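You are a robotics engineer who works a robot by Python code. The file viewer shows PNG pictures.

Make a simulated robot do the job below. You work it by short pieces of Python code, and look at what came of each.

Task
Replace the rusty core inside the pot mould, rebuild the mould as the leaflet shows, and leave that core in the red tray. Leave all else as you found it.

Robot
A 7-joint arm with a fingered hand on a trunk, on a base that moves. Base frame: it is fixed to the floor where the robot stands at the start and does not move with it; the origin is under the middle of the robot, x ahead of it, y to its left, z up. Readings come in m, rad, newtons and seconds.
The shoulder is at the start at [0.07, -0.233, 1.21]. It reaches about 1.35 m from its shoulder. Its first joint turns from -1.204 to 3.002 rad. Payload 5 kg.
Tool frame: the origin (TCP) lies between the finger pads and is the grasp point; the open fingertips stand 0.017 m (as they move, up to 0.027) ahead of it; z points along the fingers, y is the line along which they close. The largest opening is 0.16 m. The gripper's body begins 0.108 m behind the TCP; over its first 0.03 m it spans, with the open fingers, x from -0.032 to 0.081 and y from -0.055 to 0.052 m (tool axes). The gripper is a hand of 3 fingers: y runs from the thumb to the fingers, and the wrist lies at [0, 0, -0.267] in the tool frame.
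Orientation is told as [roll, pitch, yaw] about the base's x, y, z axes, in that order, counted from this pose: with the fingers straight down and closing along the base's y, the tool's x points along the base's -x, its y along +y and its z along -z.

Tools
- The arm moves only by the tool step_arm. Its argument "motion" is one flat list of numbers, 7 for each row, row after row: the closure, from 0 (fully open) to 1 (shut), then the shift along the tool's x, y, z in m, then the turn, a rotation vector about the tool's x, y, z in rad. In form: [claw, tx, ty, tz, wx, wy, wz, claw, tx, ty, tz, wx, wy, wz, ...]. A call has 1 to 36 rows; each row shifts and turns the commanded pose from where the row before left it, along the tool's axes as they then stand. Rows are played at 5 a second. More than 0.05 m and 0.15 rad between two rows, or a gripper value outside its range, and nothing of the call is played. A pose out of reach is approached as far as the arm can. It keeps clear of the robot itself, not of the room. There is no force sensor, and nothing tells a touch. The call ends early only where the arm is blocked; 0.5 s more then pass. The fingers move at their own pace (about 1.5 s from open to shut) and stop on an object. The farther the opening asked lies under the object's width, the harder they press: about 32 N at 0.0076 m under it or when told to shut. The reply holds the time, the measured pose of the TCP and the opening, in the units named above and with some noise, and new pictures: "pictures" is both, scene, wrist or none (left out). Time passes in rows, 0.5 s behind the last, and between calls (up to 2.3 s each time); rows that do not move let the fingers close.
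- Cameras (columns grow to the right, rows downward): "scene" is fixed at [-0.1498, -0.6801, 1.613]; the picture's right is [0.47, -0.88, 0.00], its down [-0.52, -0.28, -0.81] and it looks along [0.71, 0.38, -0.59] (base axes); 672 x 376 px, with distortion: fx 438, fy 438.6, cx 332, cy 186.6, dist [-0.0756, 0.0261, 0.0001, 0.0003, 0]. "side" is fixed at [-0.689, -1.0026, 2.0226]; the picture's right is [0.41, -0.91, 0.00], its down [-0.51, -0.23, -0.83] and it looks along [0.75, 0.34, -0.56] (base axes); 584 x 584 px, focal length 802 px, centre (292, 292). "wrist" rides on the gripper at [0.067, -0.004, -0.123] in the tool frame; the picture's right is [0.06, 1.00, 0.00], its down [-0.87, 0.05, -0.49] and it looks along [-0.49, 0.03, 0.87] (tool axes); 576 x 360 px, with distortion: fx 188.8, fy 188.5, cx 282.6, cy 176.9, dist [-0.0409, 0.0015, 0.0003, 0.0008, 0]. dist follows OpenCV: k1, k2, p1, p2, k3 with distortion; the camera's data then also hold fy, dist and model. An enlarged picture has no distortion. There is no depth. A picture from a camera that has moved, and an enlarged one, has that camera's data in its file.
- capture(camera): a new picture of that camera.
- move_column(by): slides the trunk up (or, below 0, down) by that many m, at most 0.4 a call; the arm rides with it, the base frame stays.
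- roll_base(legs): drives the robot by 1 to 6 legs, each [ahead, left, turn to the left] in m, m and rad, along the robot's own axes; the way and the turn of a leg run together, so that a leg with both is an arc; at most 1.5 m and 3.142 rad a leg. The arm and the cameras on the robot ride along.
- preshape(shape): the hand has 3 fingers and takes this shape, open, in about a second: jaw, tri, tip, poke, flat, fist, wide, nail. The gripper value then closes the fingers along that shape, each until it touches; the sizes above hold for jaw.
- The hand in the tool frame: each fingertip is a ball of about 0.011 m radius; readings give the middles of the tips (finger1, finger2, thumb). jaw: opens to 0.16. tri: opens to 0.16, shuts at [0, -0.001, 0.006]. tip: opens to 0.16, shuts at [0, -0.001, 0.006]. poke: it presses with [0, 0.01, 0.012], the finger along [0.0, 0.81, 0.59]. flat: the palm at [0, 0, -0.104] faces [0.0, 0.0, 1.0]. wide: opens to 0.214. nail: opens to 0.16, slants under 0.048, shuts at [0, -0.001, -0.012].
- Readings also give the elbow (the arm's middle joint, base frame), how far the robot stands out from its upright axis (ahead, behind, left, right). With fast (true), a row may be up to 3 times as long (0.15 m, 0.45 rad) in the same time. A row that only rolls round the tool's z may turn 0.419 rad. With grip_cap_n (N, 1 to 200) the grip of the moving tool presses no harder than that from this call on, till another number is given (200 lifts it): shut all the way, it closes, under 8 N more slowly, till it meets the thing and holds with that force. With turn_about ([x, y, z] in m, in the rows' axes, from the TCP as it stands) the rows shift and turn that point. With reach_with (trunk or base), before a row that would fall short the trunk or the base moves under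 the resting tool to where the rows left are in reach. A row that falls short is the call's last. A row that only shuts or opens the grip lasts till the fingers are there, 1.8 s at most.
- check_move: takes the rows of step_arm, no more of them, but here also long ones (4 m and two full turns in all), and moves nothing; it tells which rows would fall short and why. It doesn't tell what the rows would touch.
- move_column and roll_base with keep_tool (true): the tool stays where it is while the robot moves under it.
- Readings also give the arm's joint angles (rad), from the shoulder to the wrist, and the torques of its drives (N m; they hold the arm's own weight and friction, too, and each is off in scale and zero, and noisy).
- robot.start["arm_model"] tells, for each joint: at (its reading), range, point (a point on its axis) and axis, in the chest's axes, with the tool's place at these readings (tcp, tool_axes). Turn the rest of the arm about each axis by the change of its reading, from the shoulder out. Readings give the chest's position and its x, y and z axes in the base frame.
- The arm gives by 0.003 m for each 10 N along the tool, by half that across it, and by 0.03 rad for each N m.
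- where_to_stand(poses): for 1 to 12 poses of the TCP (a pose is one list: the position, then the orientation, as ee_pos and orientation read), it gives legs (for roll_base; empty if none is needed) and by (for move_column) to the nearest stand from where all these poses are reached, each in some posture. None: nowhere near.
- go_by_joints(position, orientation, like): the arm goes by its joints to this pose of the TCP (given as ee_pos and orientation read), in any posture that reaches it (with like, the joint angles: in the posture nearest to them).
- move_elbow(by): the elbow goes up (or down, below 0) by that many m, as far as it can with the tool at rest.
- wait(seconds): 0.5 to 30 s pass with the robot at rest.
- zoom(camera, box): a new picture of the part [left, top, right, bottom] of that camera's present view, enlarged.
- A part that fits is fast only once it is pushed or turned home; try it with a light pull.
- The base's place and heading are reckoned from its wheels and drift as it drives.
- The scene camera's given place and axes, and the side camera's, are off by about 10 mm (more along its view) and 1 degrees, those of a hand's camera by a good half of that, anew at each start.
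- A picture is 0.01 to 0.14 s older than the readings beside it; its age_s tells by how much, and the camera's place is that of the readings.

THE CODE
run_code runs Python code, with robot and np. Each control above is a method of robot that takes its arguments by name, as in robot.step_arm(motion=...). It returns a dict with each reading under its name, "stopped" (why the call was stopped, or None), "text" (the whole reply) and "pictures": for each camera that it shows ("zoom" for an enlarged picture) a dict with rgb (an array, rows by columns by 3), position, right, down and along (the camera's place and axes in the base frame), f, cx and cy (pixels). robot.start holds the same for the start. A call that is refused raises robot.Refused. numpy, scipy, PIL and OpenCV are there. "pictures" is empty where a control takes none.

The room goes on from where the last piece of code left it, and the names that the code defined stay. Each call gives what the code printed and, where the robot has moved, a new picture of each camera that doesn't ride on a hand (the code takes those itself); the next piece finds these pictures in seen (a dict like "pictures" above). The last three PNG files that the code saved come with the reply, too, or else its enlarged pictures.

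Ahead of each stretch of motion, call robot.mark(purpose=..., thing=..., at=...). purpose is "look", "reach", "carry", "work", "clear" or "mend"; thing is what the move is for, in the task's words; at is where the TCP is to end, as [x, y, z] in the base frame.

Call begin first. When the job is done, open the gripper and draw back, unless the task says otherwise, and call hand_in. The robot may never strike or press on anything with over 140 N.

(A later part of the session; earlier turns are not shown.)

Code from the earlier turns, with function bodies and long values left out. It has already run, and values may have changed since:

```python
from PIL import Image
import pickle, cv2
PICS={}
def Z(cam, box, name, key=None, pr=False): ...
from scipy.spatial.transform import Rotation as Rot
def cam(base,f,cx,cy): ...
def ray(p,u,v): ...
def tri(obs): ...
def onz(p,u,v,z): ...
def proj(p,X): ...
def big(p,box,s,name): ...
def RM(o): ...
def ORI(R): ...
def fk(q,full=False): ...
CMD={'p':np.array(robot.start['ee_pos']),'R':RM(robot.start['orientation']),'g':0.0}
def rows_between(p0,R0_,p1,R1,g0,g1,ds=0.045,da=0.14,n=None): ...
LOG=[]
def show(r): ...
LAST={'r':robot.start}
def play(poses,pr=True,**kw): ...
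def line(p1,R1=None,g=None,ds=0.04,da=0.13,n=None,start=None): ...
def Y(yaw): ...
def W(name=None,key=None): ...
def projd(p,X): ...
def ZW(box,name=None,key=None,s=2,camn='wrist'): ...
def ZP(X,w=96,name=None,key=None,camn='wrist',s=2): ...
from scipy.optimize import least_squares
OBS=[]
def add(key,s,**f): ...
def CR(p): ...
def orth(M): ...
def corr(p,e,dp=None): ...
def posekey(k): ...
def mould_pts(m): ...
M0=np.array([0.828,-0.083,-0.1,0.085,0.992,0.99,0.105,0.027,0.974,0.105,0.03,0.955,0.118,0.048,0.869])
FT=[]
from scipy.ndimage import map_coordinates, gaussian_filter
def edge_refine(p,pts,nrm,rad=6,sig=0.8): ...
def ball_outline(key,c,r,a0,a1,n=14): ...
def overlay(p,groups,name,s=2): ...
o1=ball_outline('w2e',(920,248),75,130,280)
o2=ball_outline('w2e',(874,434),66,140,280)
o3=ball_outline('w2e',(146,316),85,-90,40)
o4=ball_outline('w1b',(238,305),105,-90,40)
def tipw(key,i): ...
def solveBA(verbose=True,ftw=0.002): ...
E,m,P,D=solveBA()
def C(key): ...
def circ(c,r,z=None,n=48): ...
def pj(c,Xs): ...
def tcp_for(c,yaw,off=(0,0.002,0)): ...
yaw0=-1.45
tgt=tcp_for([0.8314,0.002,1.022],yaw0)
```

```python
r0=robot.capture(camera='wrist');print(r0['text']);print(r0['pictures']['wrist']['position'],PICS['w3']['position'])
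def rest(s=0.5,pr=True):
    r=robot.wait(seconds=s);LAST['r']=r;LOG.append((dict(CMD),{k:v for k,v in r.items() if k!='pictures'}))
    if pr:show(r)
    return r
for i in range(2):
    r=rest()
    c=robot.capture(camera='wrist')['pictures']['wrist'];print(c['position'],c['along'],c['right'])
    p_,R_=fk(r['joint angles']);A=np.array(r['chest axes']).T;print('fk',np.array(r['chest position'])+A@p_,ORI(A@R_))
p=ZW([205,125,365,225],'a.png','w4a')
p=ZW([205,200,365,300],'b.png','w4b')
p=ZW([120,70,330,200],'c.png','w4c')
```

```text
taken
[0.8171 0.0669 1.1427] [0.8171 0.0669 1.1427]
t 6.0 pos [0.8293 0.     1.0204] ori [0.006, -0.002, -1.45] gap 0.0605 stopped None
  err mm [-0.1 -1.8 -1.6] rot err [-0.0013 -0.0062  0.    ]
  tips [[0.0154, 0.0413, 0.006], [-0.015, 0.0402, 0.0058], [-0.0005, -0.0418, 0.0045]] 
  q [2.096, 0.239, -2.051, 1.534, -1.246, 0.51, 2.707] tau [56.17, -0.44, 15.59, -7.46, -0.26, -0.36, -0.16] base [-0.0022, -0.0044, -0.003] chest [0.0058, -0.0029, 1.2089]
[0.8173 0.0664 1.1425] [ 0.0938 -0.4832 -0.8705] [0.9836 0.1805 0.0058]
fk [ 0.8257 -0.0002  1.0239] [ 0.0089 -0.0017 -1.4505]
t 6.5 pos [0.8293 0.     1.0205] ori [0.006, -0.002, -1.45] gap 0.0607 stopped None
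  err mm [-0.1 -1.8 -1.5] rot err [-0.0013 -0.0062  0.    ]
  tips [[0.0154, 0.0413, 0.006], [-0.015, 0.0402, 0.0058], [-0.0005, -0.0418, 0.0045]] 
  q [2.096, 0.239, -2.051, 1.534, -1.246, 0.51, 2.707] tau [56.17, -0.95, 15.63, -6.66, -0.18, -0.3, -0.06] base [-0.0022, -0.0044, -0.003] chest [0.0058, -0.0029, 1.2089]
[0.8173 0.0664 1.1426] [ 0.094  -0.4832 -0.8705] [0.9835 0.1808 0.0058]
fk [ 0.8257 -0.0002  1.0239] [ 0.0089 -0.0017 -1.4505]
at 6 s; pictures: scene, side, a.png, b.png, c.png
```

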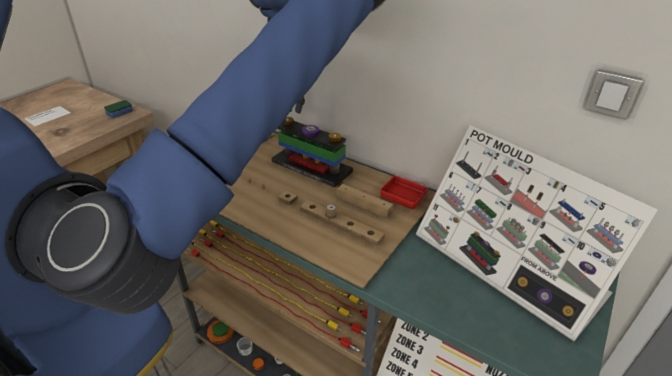

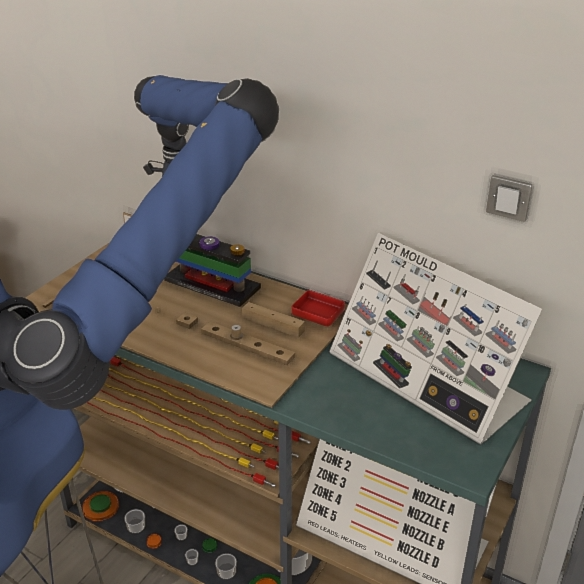

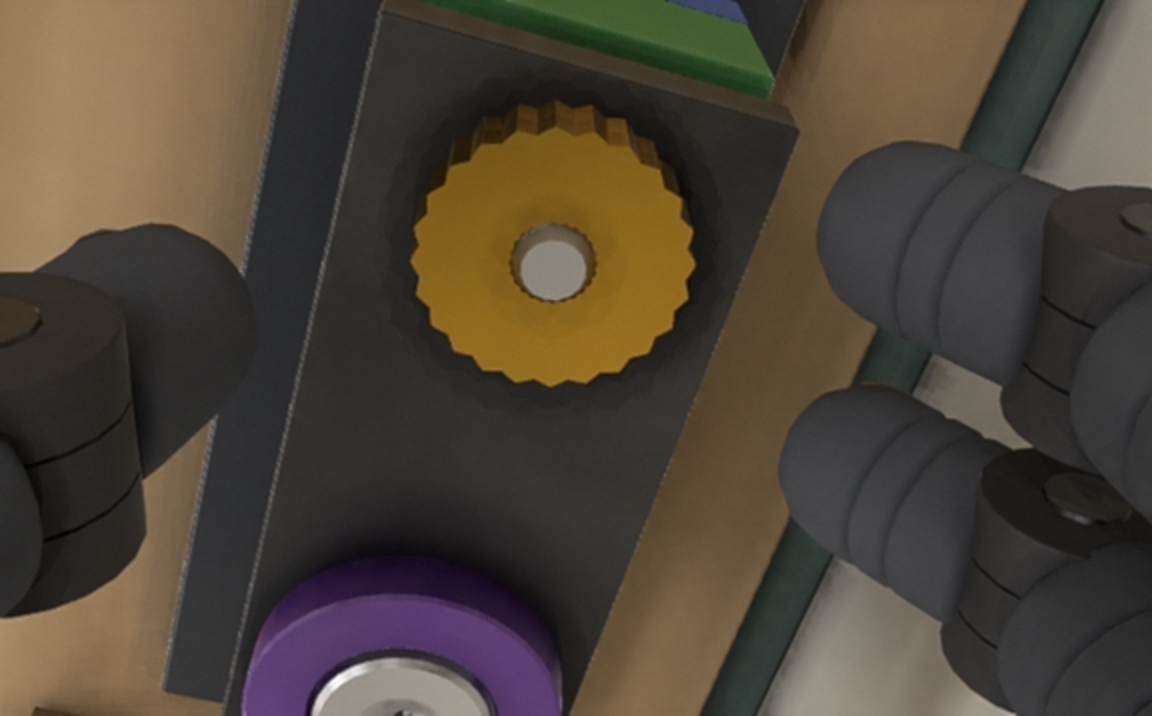

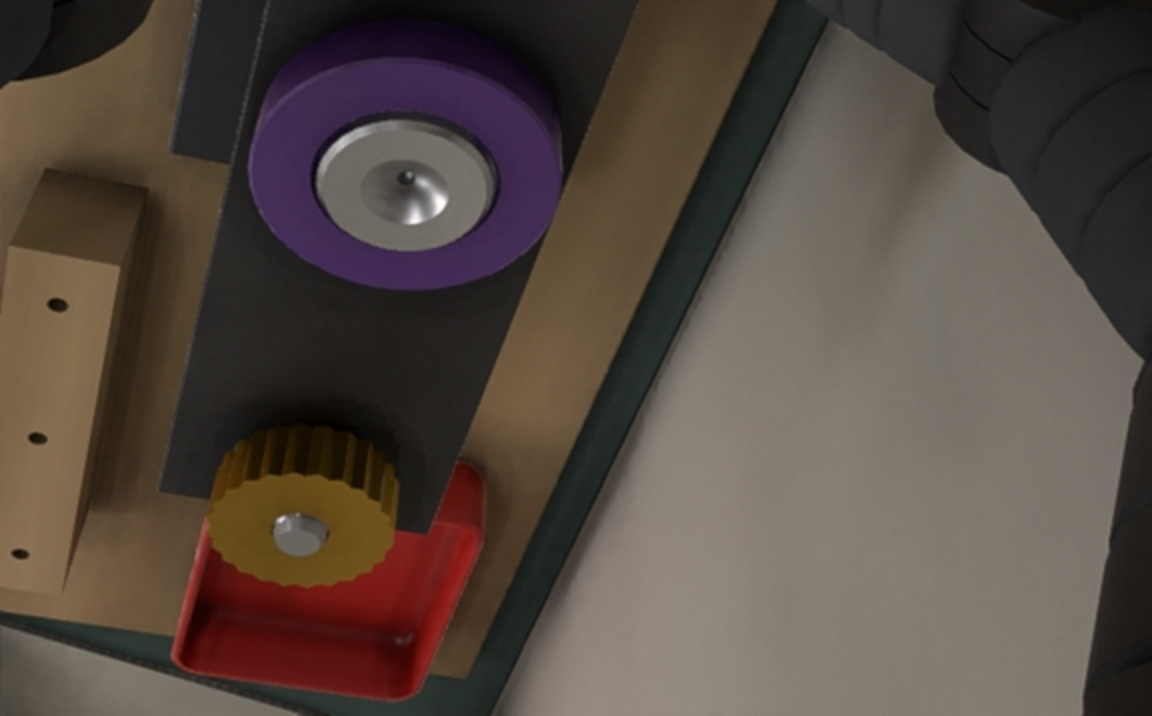

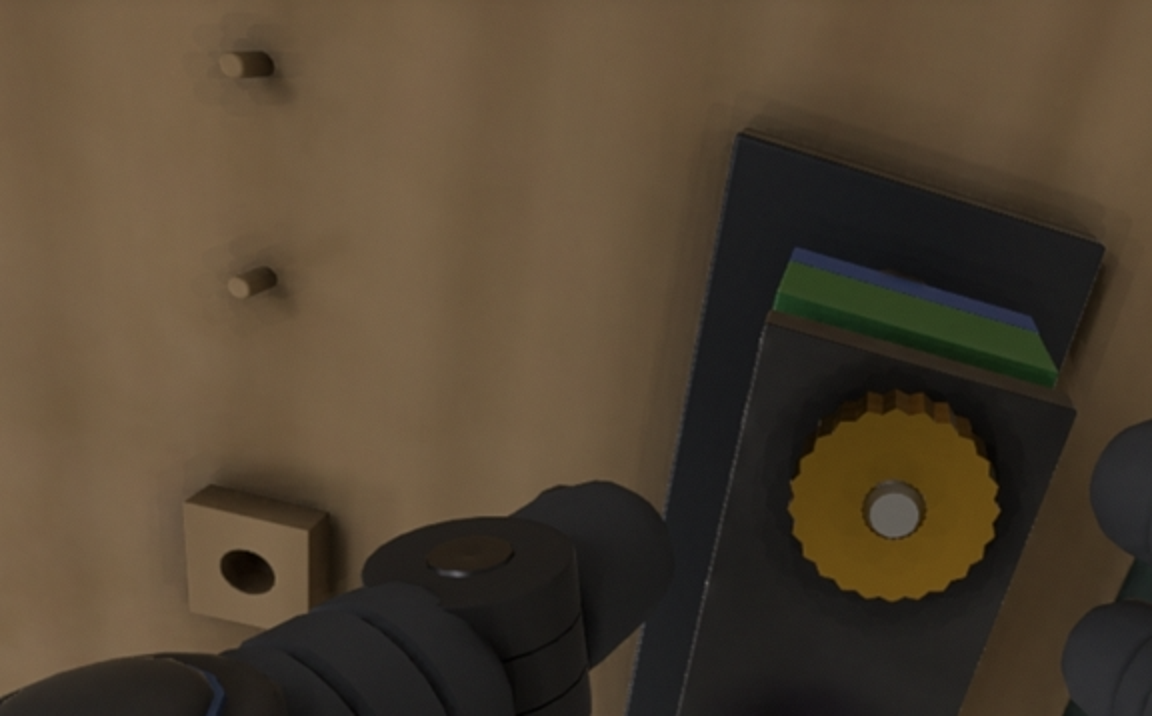

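```python
add('w4a',2,studL=(552,270),tp_fl=(381,13),tp_bl=(798,131),g_bl=(770,93),b_fr=(165,690))
add('w4b',2,bush=(404,190),studR=(298,538),tp_fr=(160,491),tp_br=(429,533),pin1=(57,304),pin2=(37,438),pin3=(20,553),b_fr=(171,152))
add('w4c',2,peg1=(232,66),peg2=(239,286),blk=(247,571),b_fl=(738,136),b_bl=(1104,248),studL=(894,514),tp_fl=(766,325),tp_bl=(1076,412))
o1=ball_outline('w4a',(912,236),95,135,275);o2=ball_outline('w4a',(862,468),84,140,250);o3=ball_outline('w4a',(153,328),104,-85,-35,6)
o3=np.r_[o3,ball_outline('w4a',(153,328),104,50,52,1)[:0],np.array([[257,325],[251,365],[251,290]])/2]
FT[:]=[(PICS['w4a'],tipw('w4a',0),o1,0.011),(PICS['w4a'],tipw('w4a',1),o2,0.011),(PICS['w4a'],tipw('w4a',2),o3,0.012)]
E,m,P,D=solveBA()
c=corr(PICS['w4a'],E['wrist'])
def ballpts(c,X,r,n=40):
    v=X-c['position'];v/=np.linalg.norm(v);a=np.cross(v,[0,1,0]);a/=np.linalg.norm(a);b=np.cross(v,a)
    return pj(c,[X+r*(np.cos(t)*a+np.sin(t)*b) for t in np.linspace(0,6.283,n)])
overlay(PICS['w4a'],[np.r_[o1,o2,o3]]+[ballpts(c,tipw('w4a',i),r_) for i,r_ in enumerate((.011,.011,.012))],'a.png')
```

```text
rms 0.725631250626852 [('w0b', 'b_fr', array([-2. , -1.6])), ('sdM', 'g_fl', array([ 0.4, -2.3])), ('sdM', 'g_fr', array([-3.3,  0. ])), ('scL', 'r1n', array([-2.1,  0.3])), ('w4a', 'g_bl', array([ 0.3, -6.2]))]
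E {'wrist': array([ 0.0016, -0.0011, -0.0048,  0.002 ,  0.0022,  0.01  ]), 'scene': array([-0.0109,  0.0002,  0.0179,  0.0049,  0.0042, -0.0067]), 'side': array([-0.0089, -0.0008,  0.0078,  0.0013,  0.0027,  0.0041])} sd [0.0006 0.0007 0.0024 0.0015 0.0019 0.0029] dr -0.00014903526680436346
mould [ 0.8222 -0.082  -0.1076  0.0846  0.999   0.9931  0.1043  0.0274  0.9814
  0.1042  0.0274  0.9594  0.1187  0.0489  0.8752] 
sd [0.0008 0.0012 0.0033 0.0003 0.0024 0.0024 0.0003 0.0001 0.0024 0.0003
 0.0001 0.0024 0.0004 0.0002 0.0026]
studs [0.8313 0.0021 0.999 ] [ 0.8131 -0.1661  0.999 ]
blk [ 0.6487 -0.1078  0.8741] [0.0008 0.001  0.0025]
core [ 0.6333 -0.2519  0.9   ] [0.001  0.0013 0.0025]
hole1 [ 0.6395 -0.1923  0.8739] [0.0009 0.0012 0.0025]
hole3 [ 0.6265 -0.3112  0.874 ] [0.0011 0.0015 0.0025]
hole4 [ 0.6151 -0.373   0.8781] [0.0059 0.003  0.0058]
peg1 [0.6644 0.0351 0.873 ] [0.0008 0.0008 0.0025]
peg2 [ 0.6583 -0.0189  0.8733] [0.0008 0.0009 0.0025]
pin1 [ 0.7347 -0.2426  0.8901] [0.001  0.0014 0.0025]
pin2 [ 0.7277 -0.3022  0.89  ] [0.0011 0.0015 0.0025]
pin3 [ 0.7214 -0.3617  0.8901] [0.0012 0.0017 0.0025]
r1f [0.9248 0.1325 0.8675] [0.0014 0.0014 0.0028]
r1n [0.5499 0.1734 0.8682] [0.0011 0.0009 0.0027]
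r2f [0.9323 0.2114 0.8682] [0.002  0.0016 0.0028]
r2n [0.5584 0.2524 0.8674] [0.0013 0.0009 0.003 ]
{'w0': array([-0.0002, -0.0002, -0.0001,  0.0014,  0.001 , -0.0015]), 'w1': array([-0.0001,  0.0004, -0.0001, -0.0002,  0.0003,  0.0001]), 'w2': array([ 0.0004, -0.0004, -0.0001,  0.0001,  0.0008,  0.0002]), 'w4': array([ 0.    ,  0.0001,  0.0004, -0.002 , -0.0003,  0.0008])}
at 6 s; pictures: a.png
```

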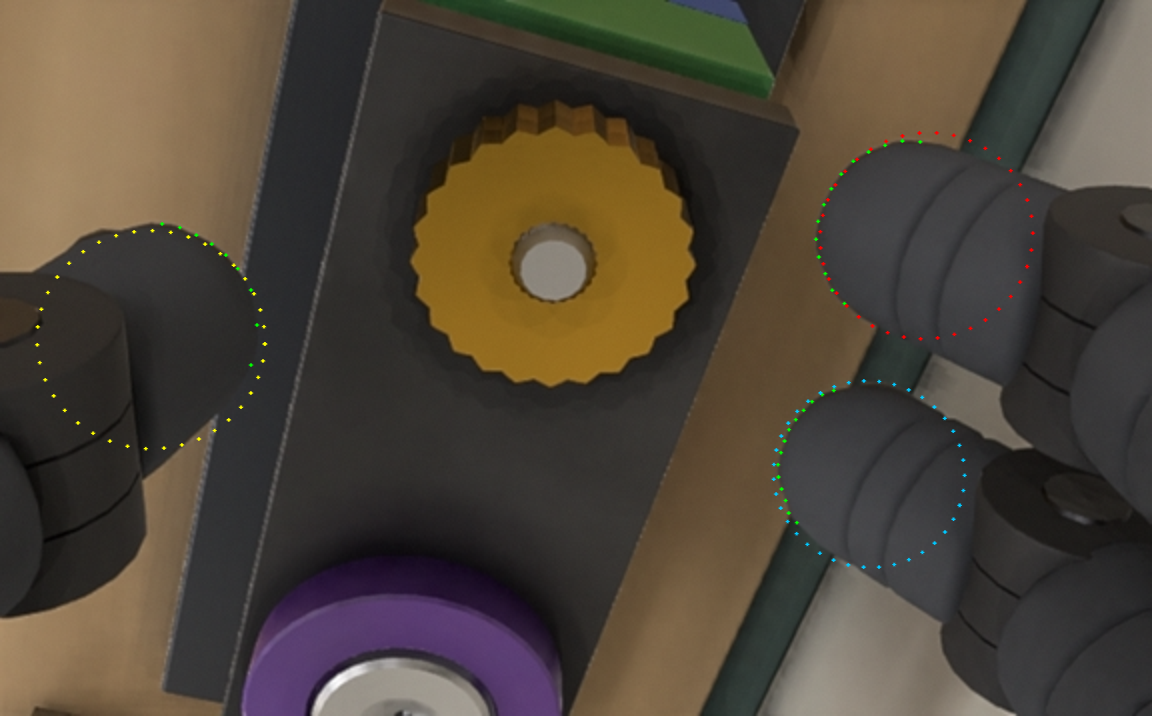

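```python
OBS[:]=[o for o in OBS if not(o[0]=='w4a' and o[1]=='g_bl')]
p=ZW([265,85,345,150],None,'sc4',camn='scene')
c=corr(p,E['scene'])
overlay(p,[[proj(c,P[n]) for n in('studL','bush','tp_fl','tp_bl')]]+[ballpts(c,tipw('w4a',i),r_,24) for i,r_ in enumerate((.011,.011,.012))],'a.png')
```

```text
at 6 s; pictures: a.png
```

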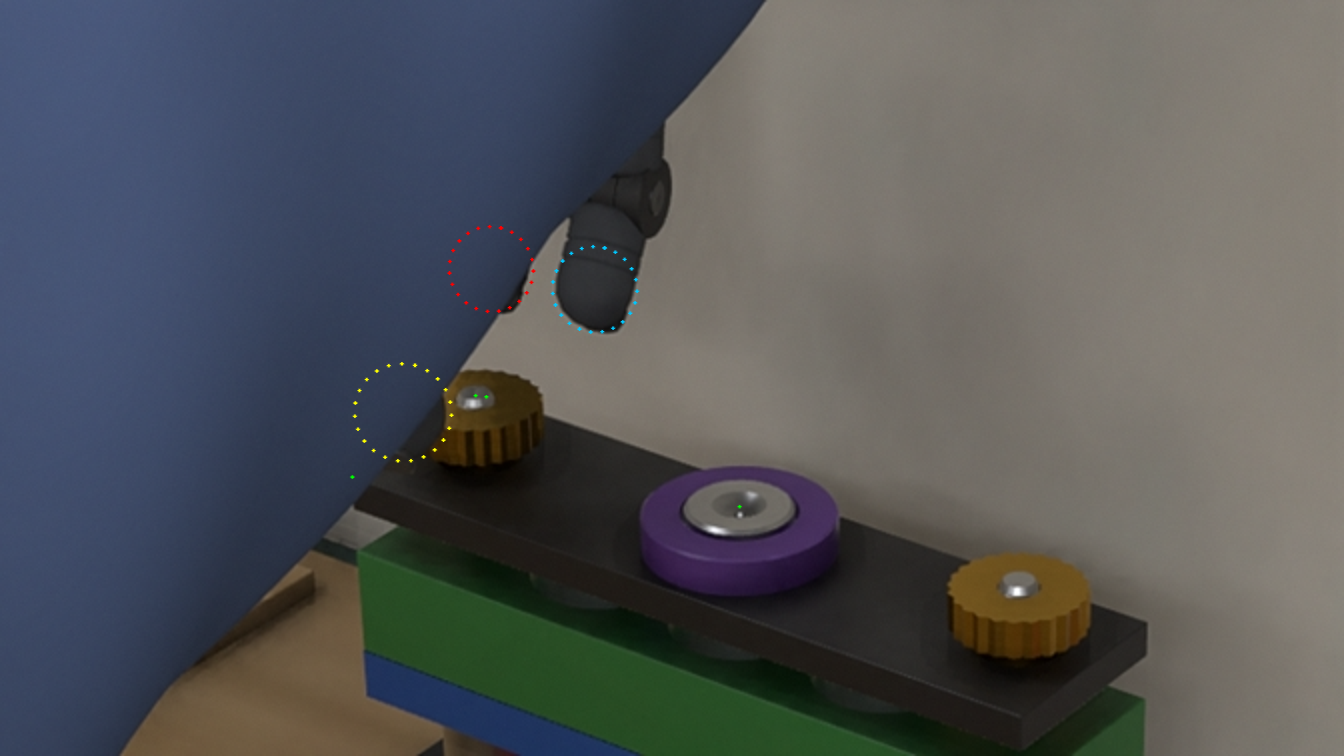

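```python
def meas(): 
    r=LAST['r'];return np.array(r['ee_pos']),RM(r['orientation'])
def hold(n=1,g=None): return [(CMD['p'].copy(),CMD['R'],CMD['g'] if g is None else g)]*n
nutL=P['studL'].copy();nutR=P['studR'].copy()
tgt=tcp_for([nutL[0],nutL[1],0.9997],yaw0)+np.array([0,0.0015,0.001])
r=play(line(tgt,None,0.66,n=3)+[(tgt,CMD['R'],0.66)])
print(meas()[0]+meas()[1]@np.array([0,0.002,0]),nutL)
p=ZW([205,125,365,225],'a.png','w5a')
```

```text
t 7.6 pos [0.8289 0.0023 0.9994] ori [0.006, -0.002, -1.45] gap 0.0541 stopped None
  err mm [-0.4 -1.1 -1.3] rot err [-0.0013 -0.0062  0.    ]
  tips [[0.0145, 0.038, 0.0055], [-0.0151, 0.0383, 0.0057], [-0.0006, -0.039, 0.005]] 
  q [2.07, 0.241, -2.047, 1.545, -1.236, 0.482, 2.721] tau [56.43, -1.49, 16.55, -6.28, -0.13, -0.29, -0.14] base [-0.0022, -0.0044, -0.003] chest [0.0058, -0.0029, 1.2089]
[0.8309 0.0025 0.9994] [0.8313 0.0021 0.999 ]
at 8 s; pictures: scene, side, a.png
```

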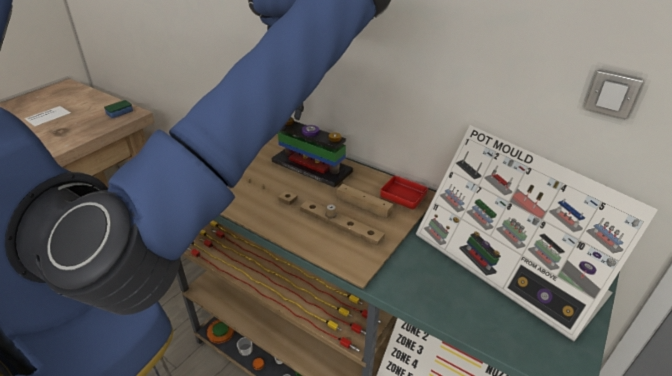

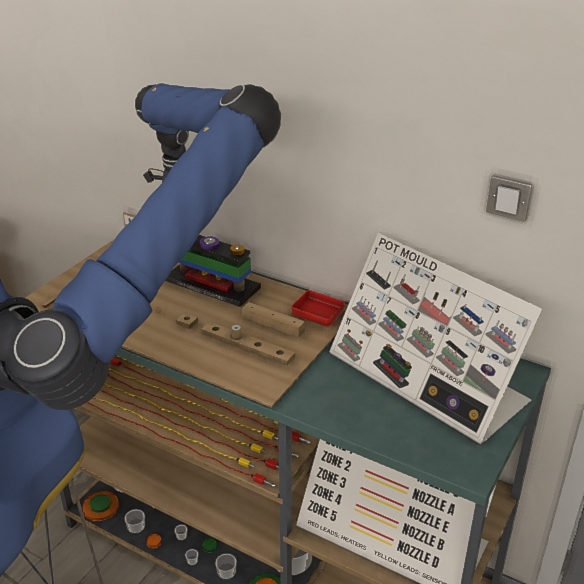

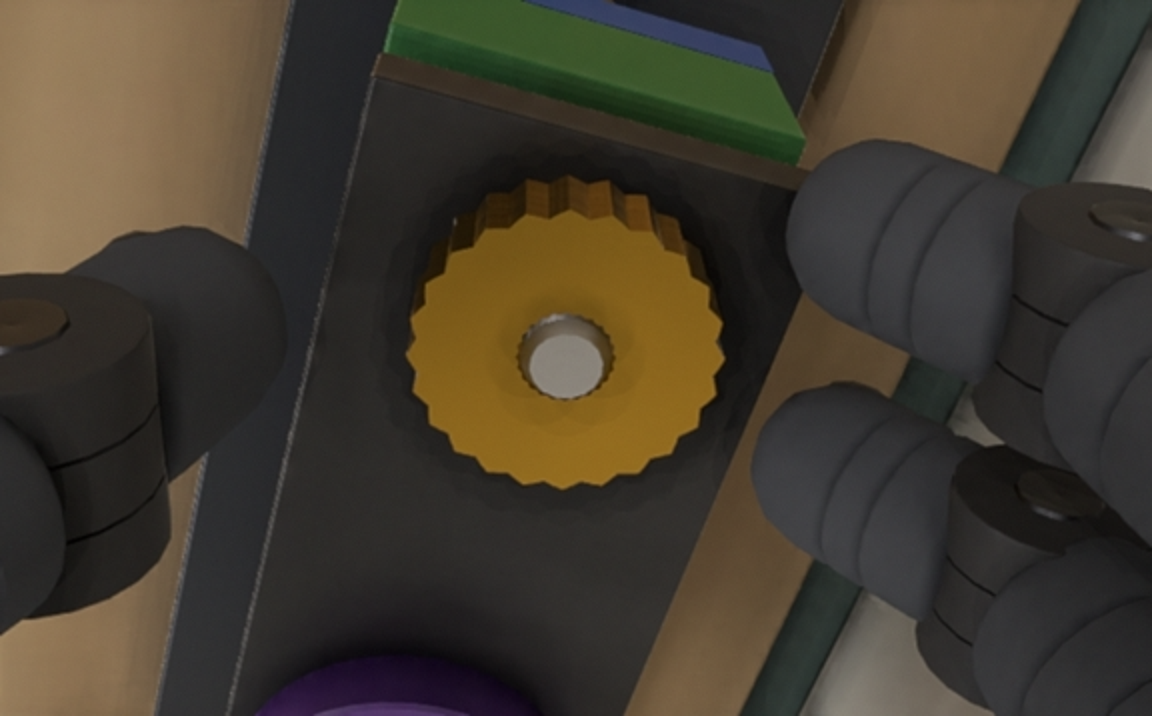

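```python
r=play(hold(1,1.0),grip_cap_n=15)
p=ZW([205,125,365,225],'a.png','w6a')
robot.mark(purpose='work',thing='left nut of the pot mould',at=[float(x) for x in CMD['p']+[0,0,0.003]])
r=play(line(CMD['p']+[0,0,0.003],n=2))
p=ZW([205,125,365,225],'b.png','w7a')
```

```text
t 9.4 pos [0.8292 0.0024 0.9991] ori [0.007, -0.001, -1.449] gap 0.0249 stopped None
  err mm [-0.1 -1.  -1.6] rot err [-0.0001 -0.0071  0.001 ]
  tips [[0.0154, 0.0231, 0.0054], [-0.0149, 0.0226, 0.0062], [0.0001, -0.0228, 0.0034]] 
  q [2.07, 0.241, -2.047, 1.545, -1.236, 0.48, 2.721] tau [57.11, -0.91, 16.42, -6.11, -0.3, 0.03, -0.01] base [-0.0022, -0.0044, -0.003] chest [0.006, -0.0029, 1.2089]
t 9.9 pos [0.8294 0.0025 0.9996] ori [0.006, -0.002, -1.451] gap 0.0248 stopped None
  err mm [ 0.1 -0.9 -4.1] rot err [-0.0013 -0.0062 -0.001 ]
  tips [[0.0154, 0.0231, 0.0054], [-0.0149, 0.0226, 0.0062], [0.0001, -0.0228, 0.0034]] 
  q [2.07, 0.241, -2.047, 1.543, -1.237, 0.482, 2.719] tau [61.36, -1.35, 18.52, -6.58, 0.49, 0.03, -0.04] base [-0.0022, -0.0044, -0.003] chest [0.0062, -0.0029, 1.2088]
at 10 s; pictures: scene, side, a.png, b.png
```

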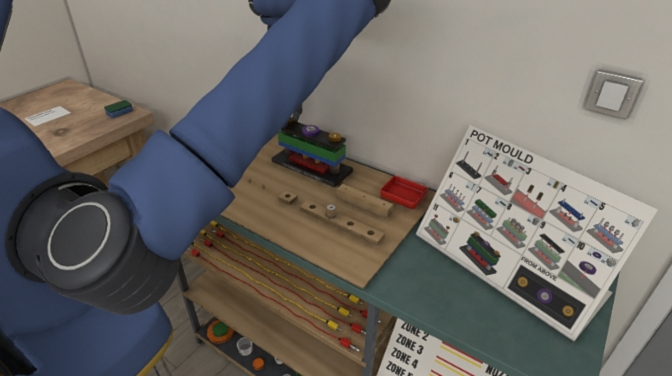

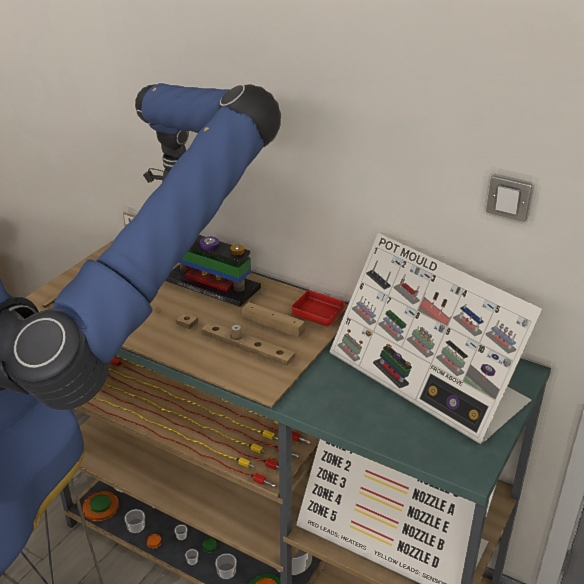

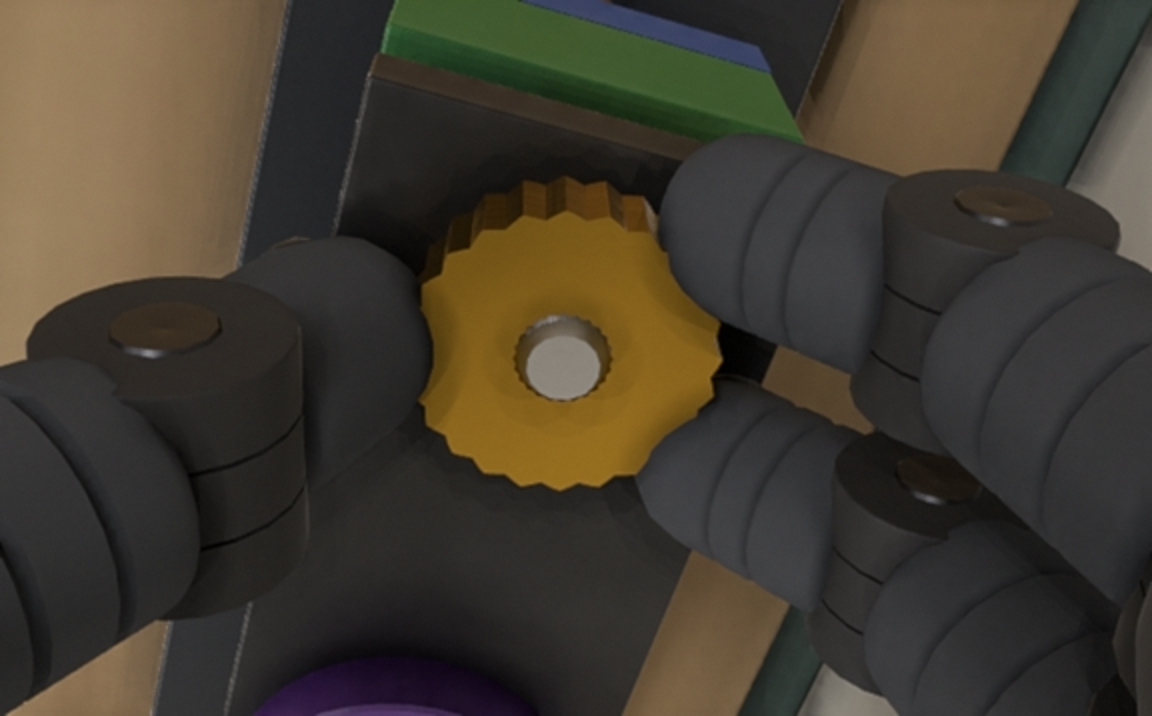

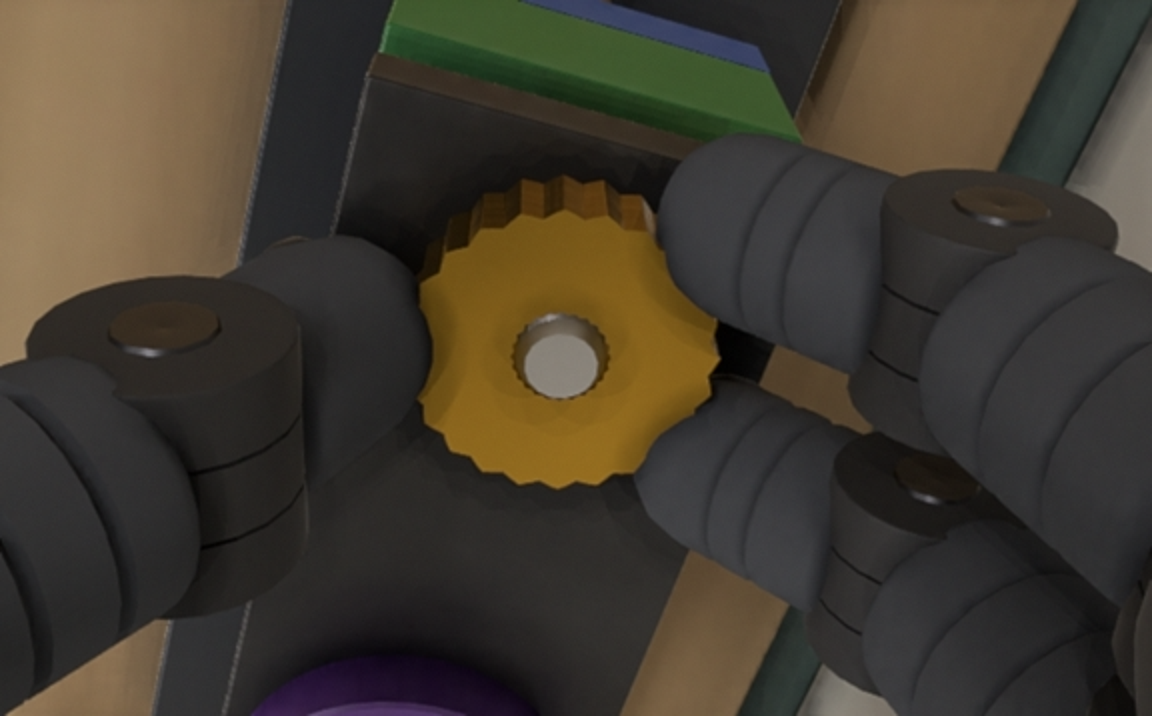

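```python
def turn(dyaw,dz=0.0,off=(0,0.002,0),step=0.3,g=None):
    n=int(np.ceil(abs(dyaw)/step-1e-9));off=np.array(off);c=CMD['p']+CMD['R']@off;out=[]
    for i in range(1,n+1):
        R=Rot.from_rotvec([0,0,dyaw*i/n]).as_matrix()@CMD['R']
        out.append((c-R@off+np.array([0,0,dz*i/n]),R,CMD['g'] if g is None else g))
    return out
robot.mark(purpose='work',thing='left nut of the pot mould',at=[0.831,0.002,1.0])
try:
    r=play(turn(1.5,-0.0005,step=0.25),grip_cap_n=25)
except robot.Refused as e:
    print('refused',e)
p=ZW([205,125,365,225],'a.png','w8a')
p=ZW([275,100,345,150],'b.png','sc8',camn='scene')
```

```text
t 11.5 pos [0.8318 0.0007 0.9991] ori [0.002, -0.001, 0.055] gap 0.0246 stopped None
  err mm [ 0.4 -0.9 -4.1] rot err [ 0.002  -0.0009  0.005 ]
  tips [[0.0159, 0.0224, 0.0065], [-0.0147, 0.0222, 0.0061], [0.0001, -0.0228, 0.0034]] 
  q [2.168, 0.188, -2.222, 1.564, -1.051, 0.583, 1.283] tau [59.11, -1.51, 16.84, -7.56, 0.54, 0.85, -0.24] base [-0.0022, -0.0044, -0.003] chest [0.0064, -0.003, 1.2094]
at 12 s; pictures: scene, side, a.png, b.png
```

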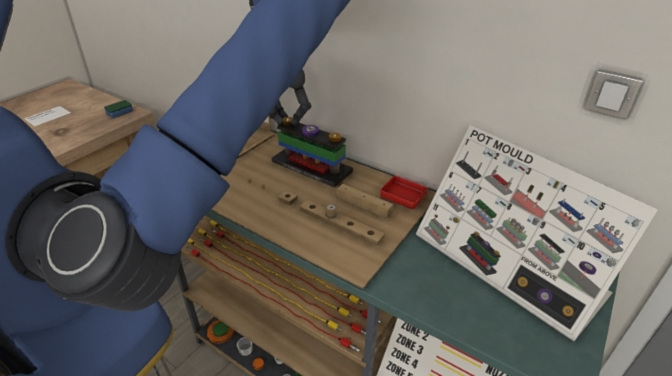

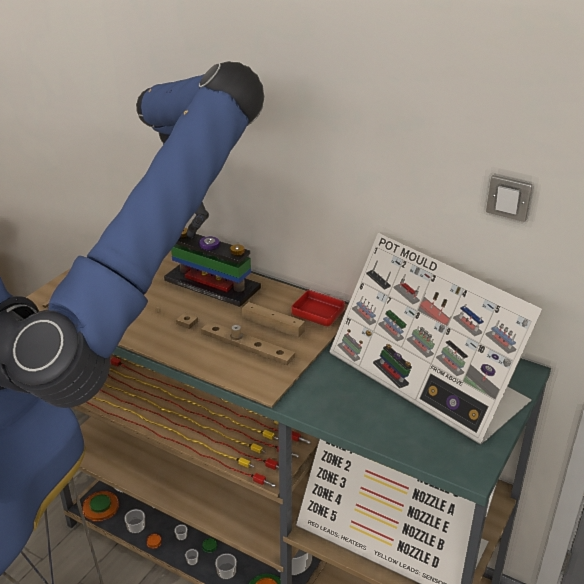

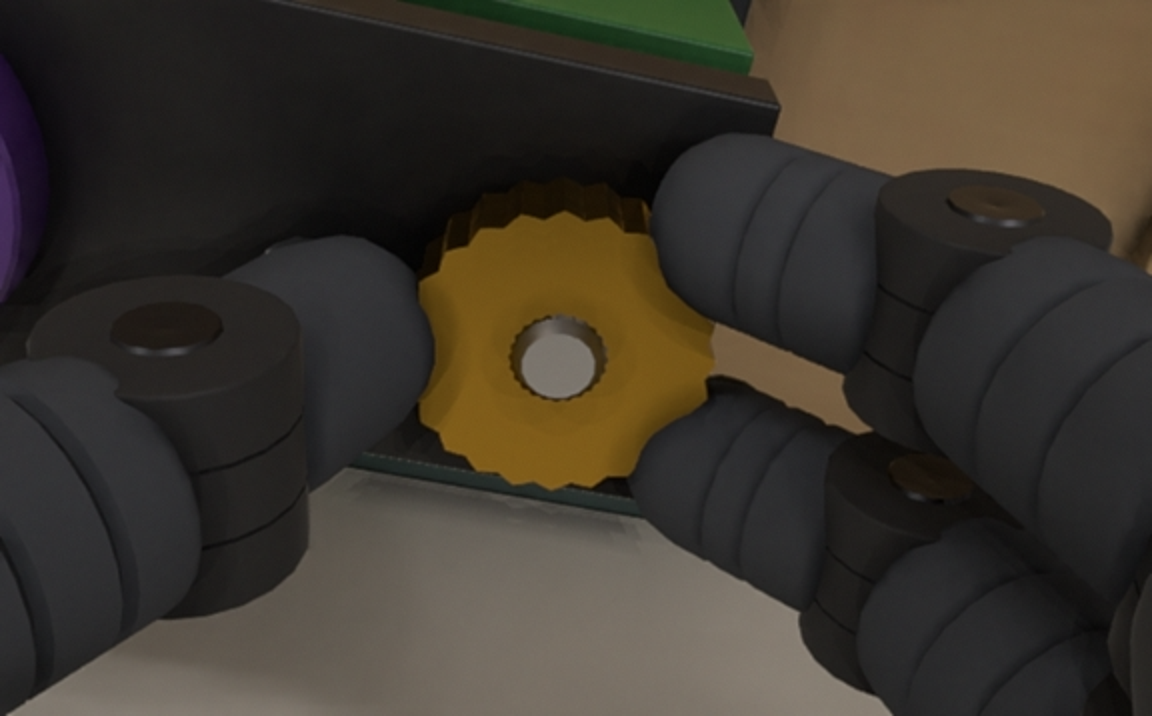

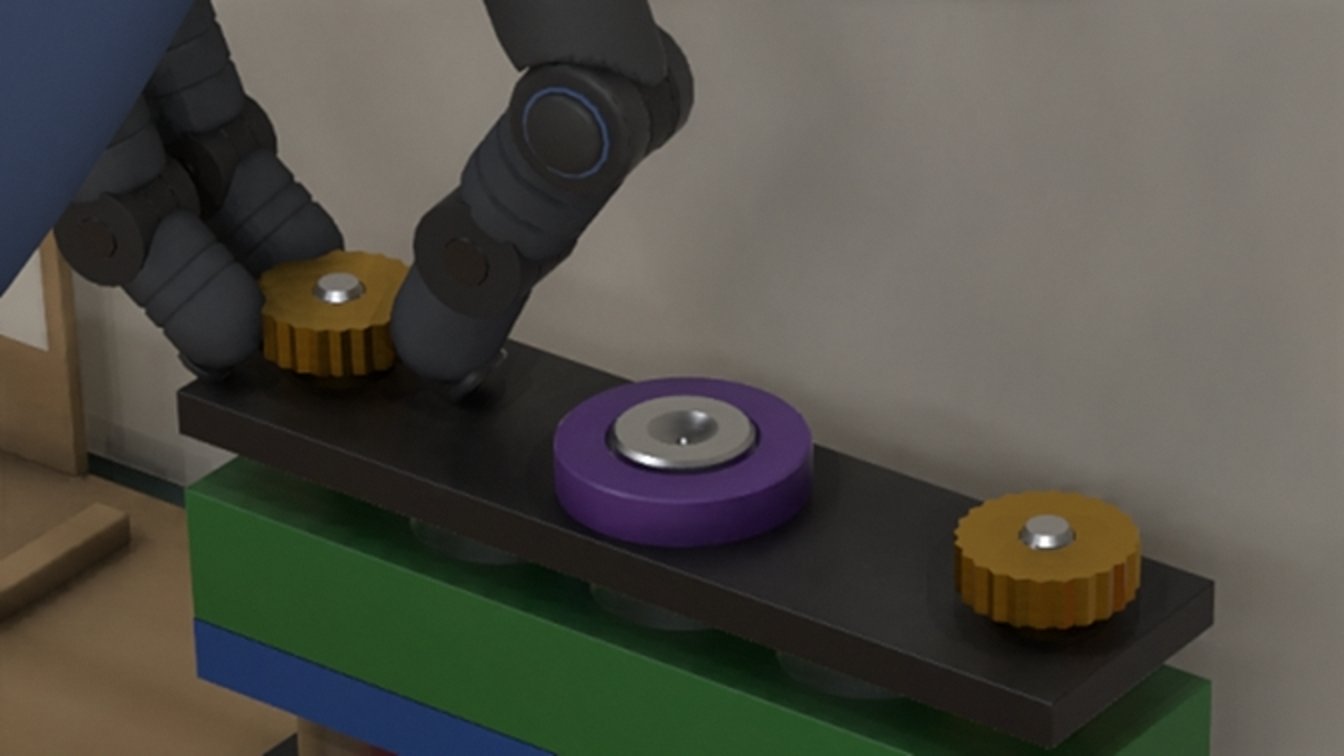

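```python
r=play(line(CMD['p']+[0,0,0.004],n=2))
p=ZW([205,125,365,225],'a.png','w9a')
p=ZW([275,100,345,150],'b.png','sc9',camn='scene')
```

```text
t 12.2 pos [ 0.8323 -0.0008  1.0006] ori [0.0, -0.001, 0.055] gap 0.0245 stopped None
  err mm [ 0.9 -2.4 -6.6] rot err [ 0.0001 -0.001   0.005 ]
  tips [[0.0159, 0.0224, 0.0065], [-0.0156, 0.0227, 0.0065], [0.0001, -0.0228, 0.0034]] 
  q [2.169, 0.188, -2.222, 1.564, -1.052, 0.583, 1.283] tau [64.42, 0.32, 19.66, -9.06, 0.3, 0.78, -0.2] base [-0.0022, -0.0044, -0.003] chest [0.0068, -0.0027, 1.2092]
at 13 s; pictures: scene, side, a.png, b.png
```

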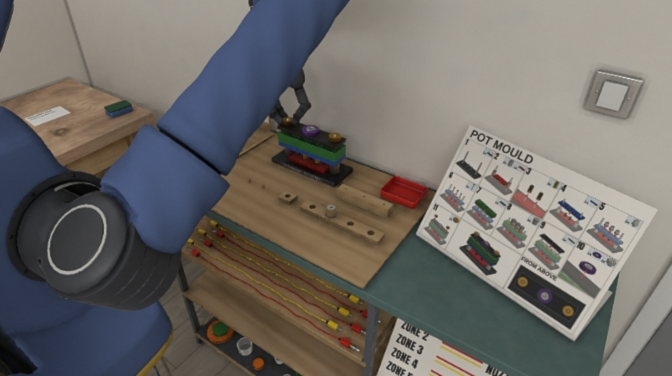

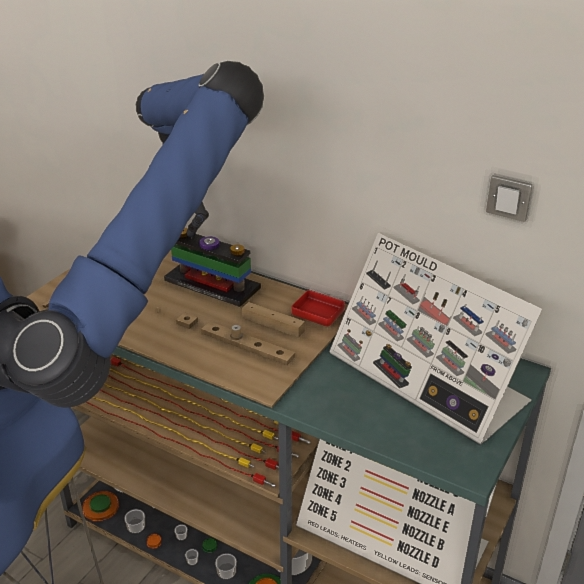

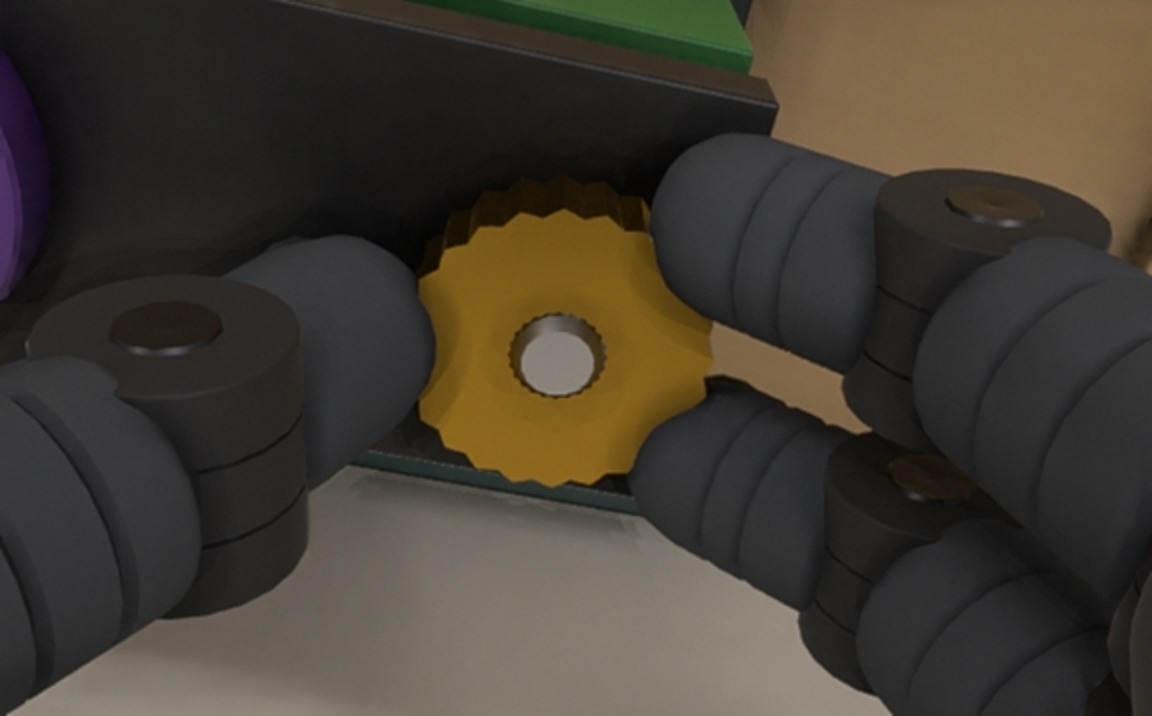

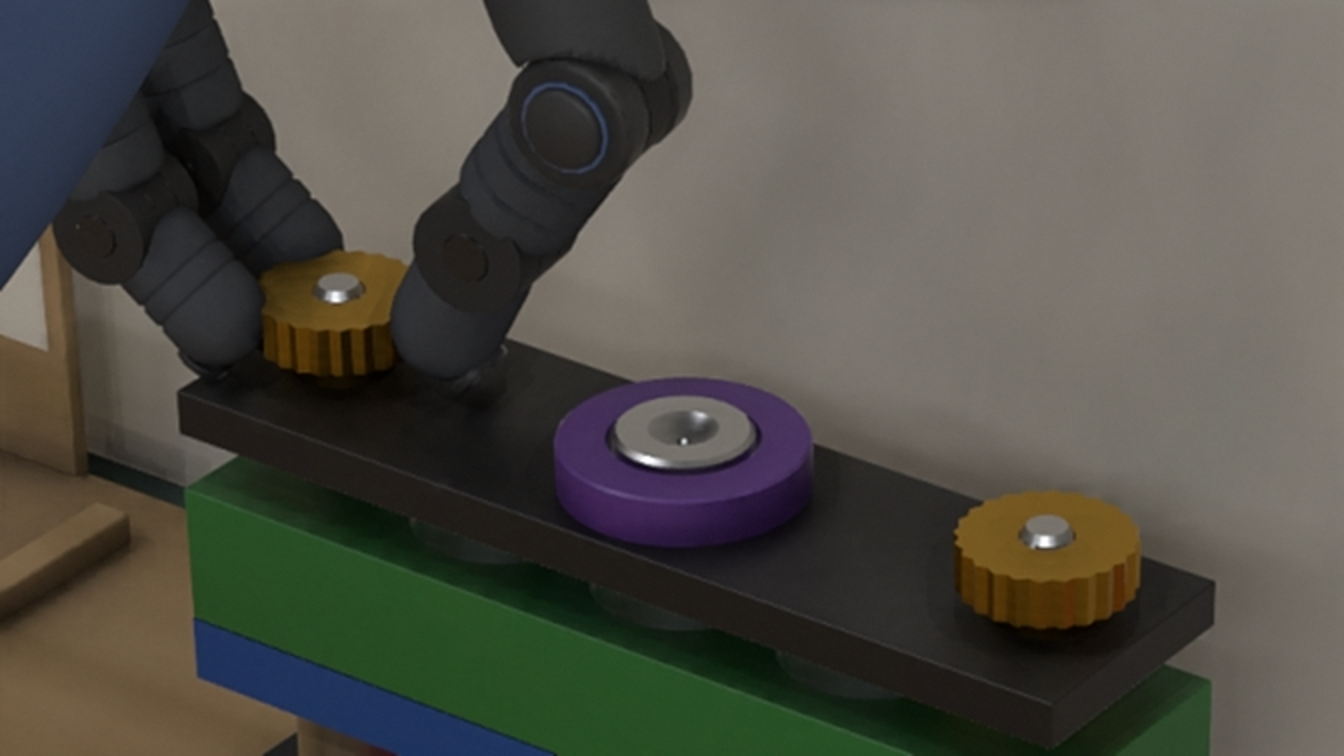

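```python
def crop(p,X,half,c=None,s=8):
    u,v=proj(c or p,X);k=p['f']
    M=np.array([[1/s,0,u-half/s*1.0],[0,1/s,v-half/s]])
    return cv2.warpAffine(p['rgb'],M,(2*half,2*half),flags=cv2.INTER_CUBIC|cv2.WARP_INVERSE_MAP)
ims=[crop(PICS[k],P['studL'],220,corr(PICS[k],E['scene']),s=8*2628/PICS[k]['f']*0.7) for k in('sc4','sc8','sc9')]
ims2=[cv2.resize(PICS[k]['rgb'][150:210,250:310],(440,440),interpolation=cv2.INTER_CUBIC) for k in('w6a','w8a','w9a')]
Image.fromarray(np.vstack([np.hstack(ims),np.hstack(ims2)])).save('a.png');print([PICS[k]['f'] for k in('sc4','sc8','w6a')])
```

```text
[2525.5, 3290.4, 668.1]
at 13 s; pictures: a.png
```

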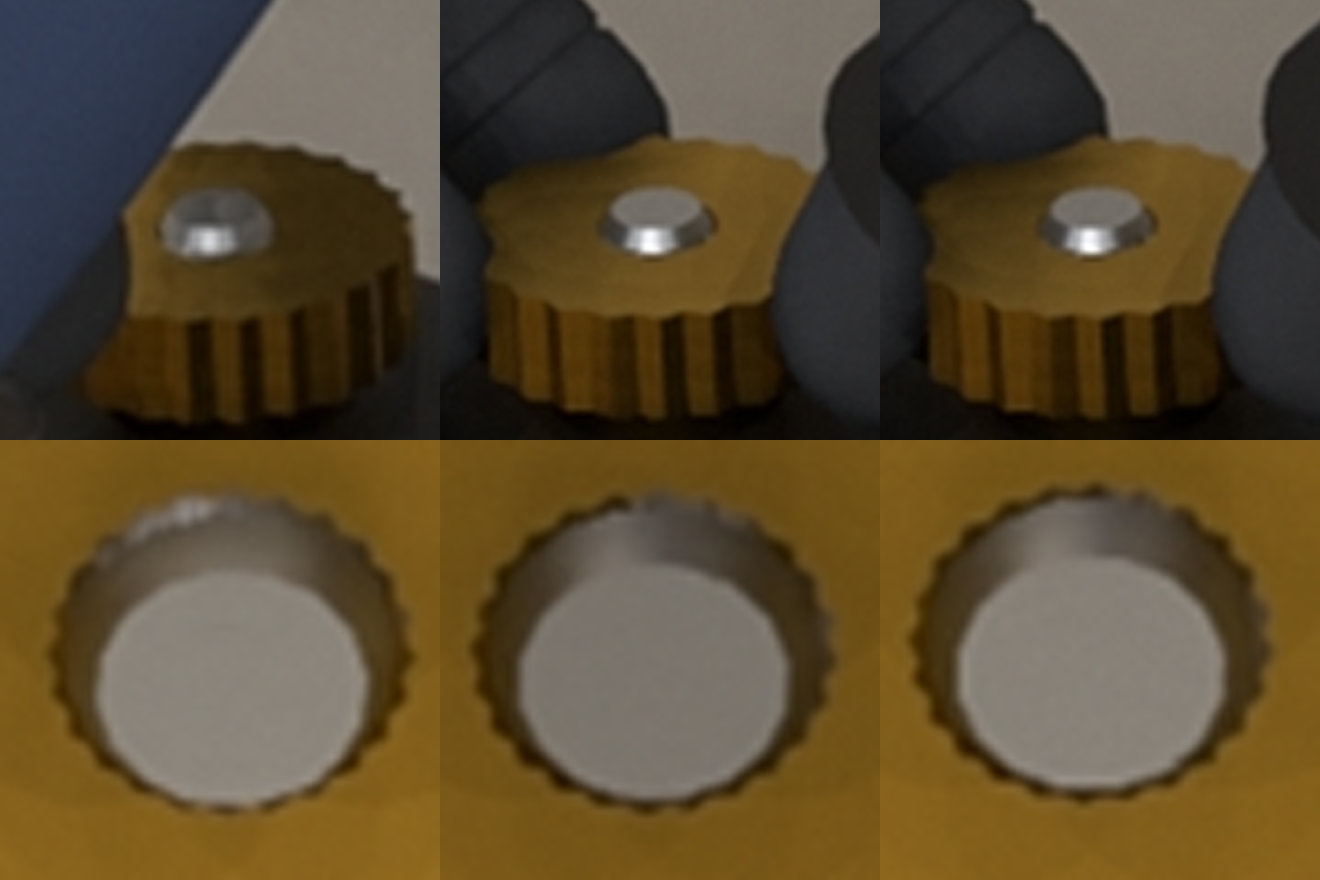

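```python
psi=m[2];wv=np.array([np.cos(psi),np.sin(psi),0]);uv_=np.array([-np.sin(psi),np.cos(psi),0])
for uv in((1000,277),(652,635)):
    X=onz(C('w2d'),uv[0]/2,uv[1]/2,0.85);print(X,'behind nut',(X-nutL)@wv)
r=play(turn(4.1,-0.002,step=0.35))
p=ZW([205,125,365,225],'a.png','w10a')
p=ZW([275,100,345,150],'b.png','sc10',camn='scene')
```

```text
[0.969  0.1625 0.85  ] behind nut 0.11963945309064056
[0.9573 0.0493 0.85  ] behind nut 0.12019500717081953
t 15.4 pos [0.8301 0.004  1.0025] ori [-0.004, 0.002, -2.13] gap 0.0234 stopped None
  err mm [ 0.5 -0.7 -2.7] rot err [0.0038 0.0023 0.0032]
  tips [[0.0159, 0.0224, 0.0065], [-0.0149, 0.0219, 0.0056], [0.0003, -0.0234, 0.0053]] 
  q [2.344, 0.028, -2.56, 1.616, -0.583, 0.731, -2.585] tau [56.42, 4.83, 9.07, -12.27, -0.25, -0.07, -0.19] base [-0.0022, -0.0044, -0.003] chest [0.0066, -0.0033, 1.2101]
at 15 s; pictures: scene, side, a.png, b.png
```

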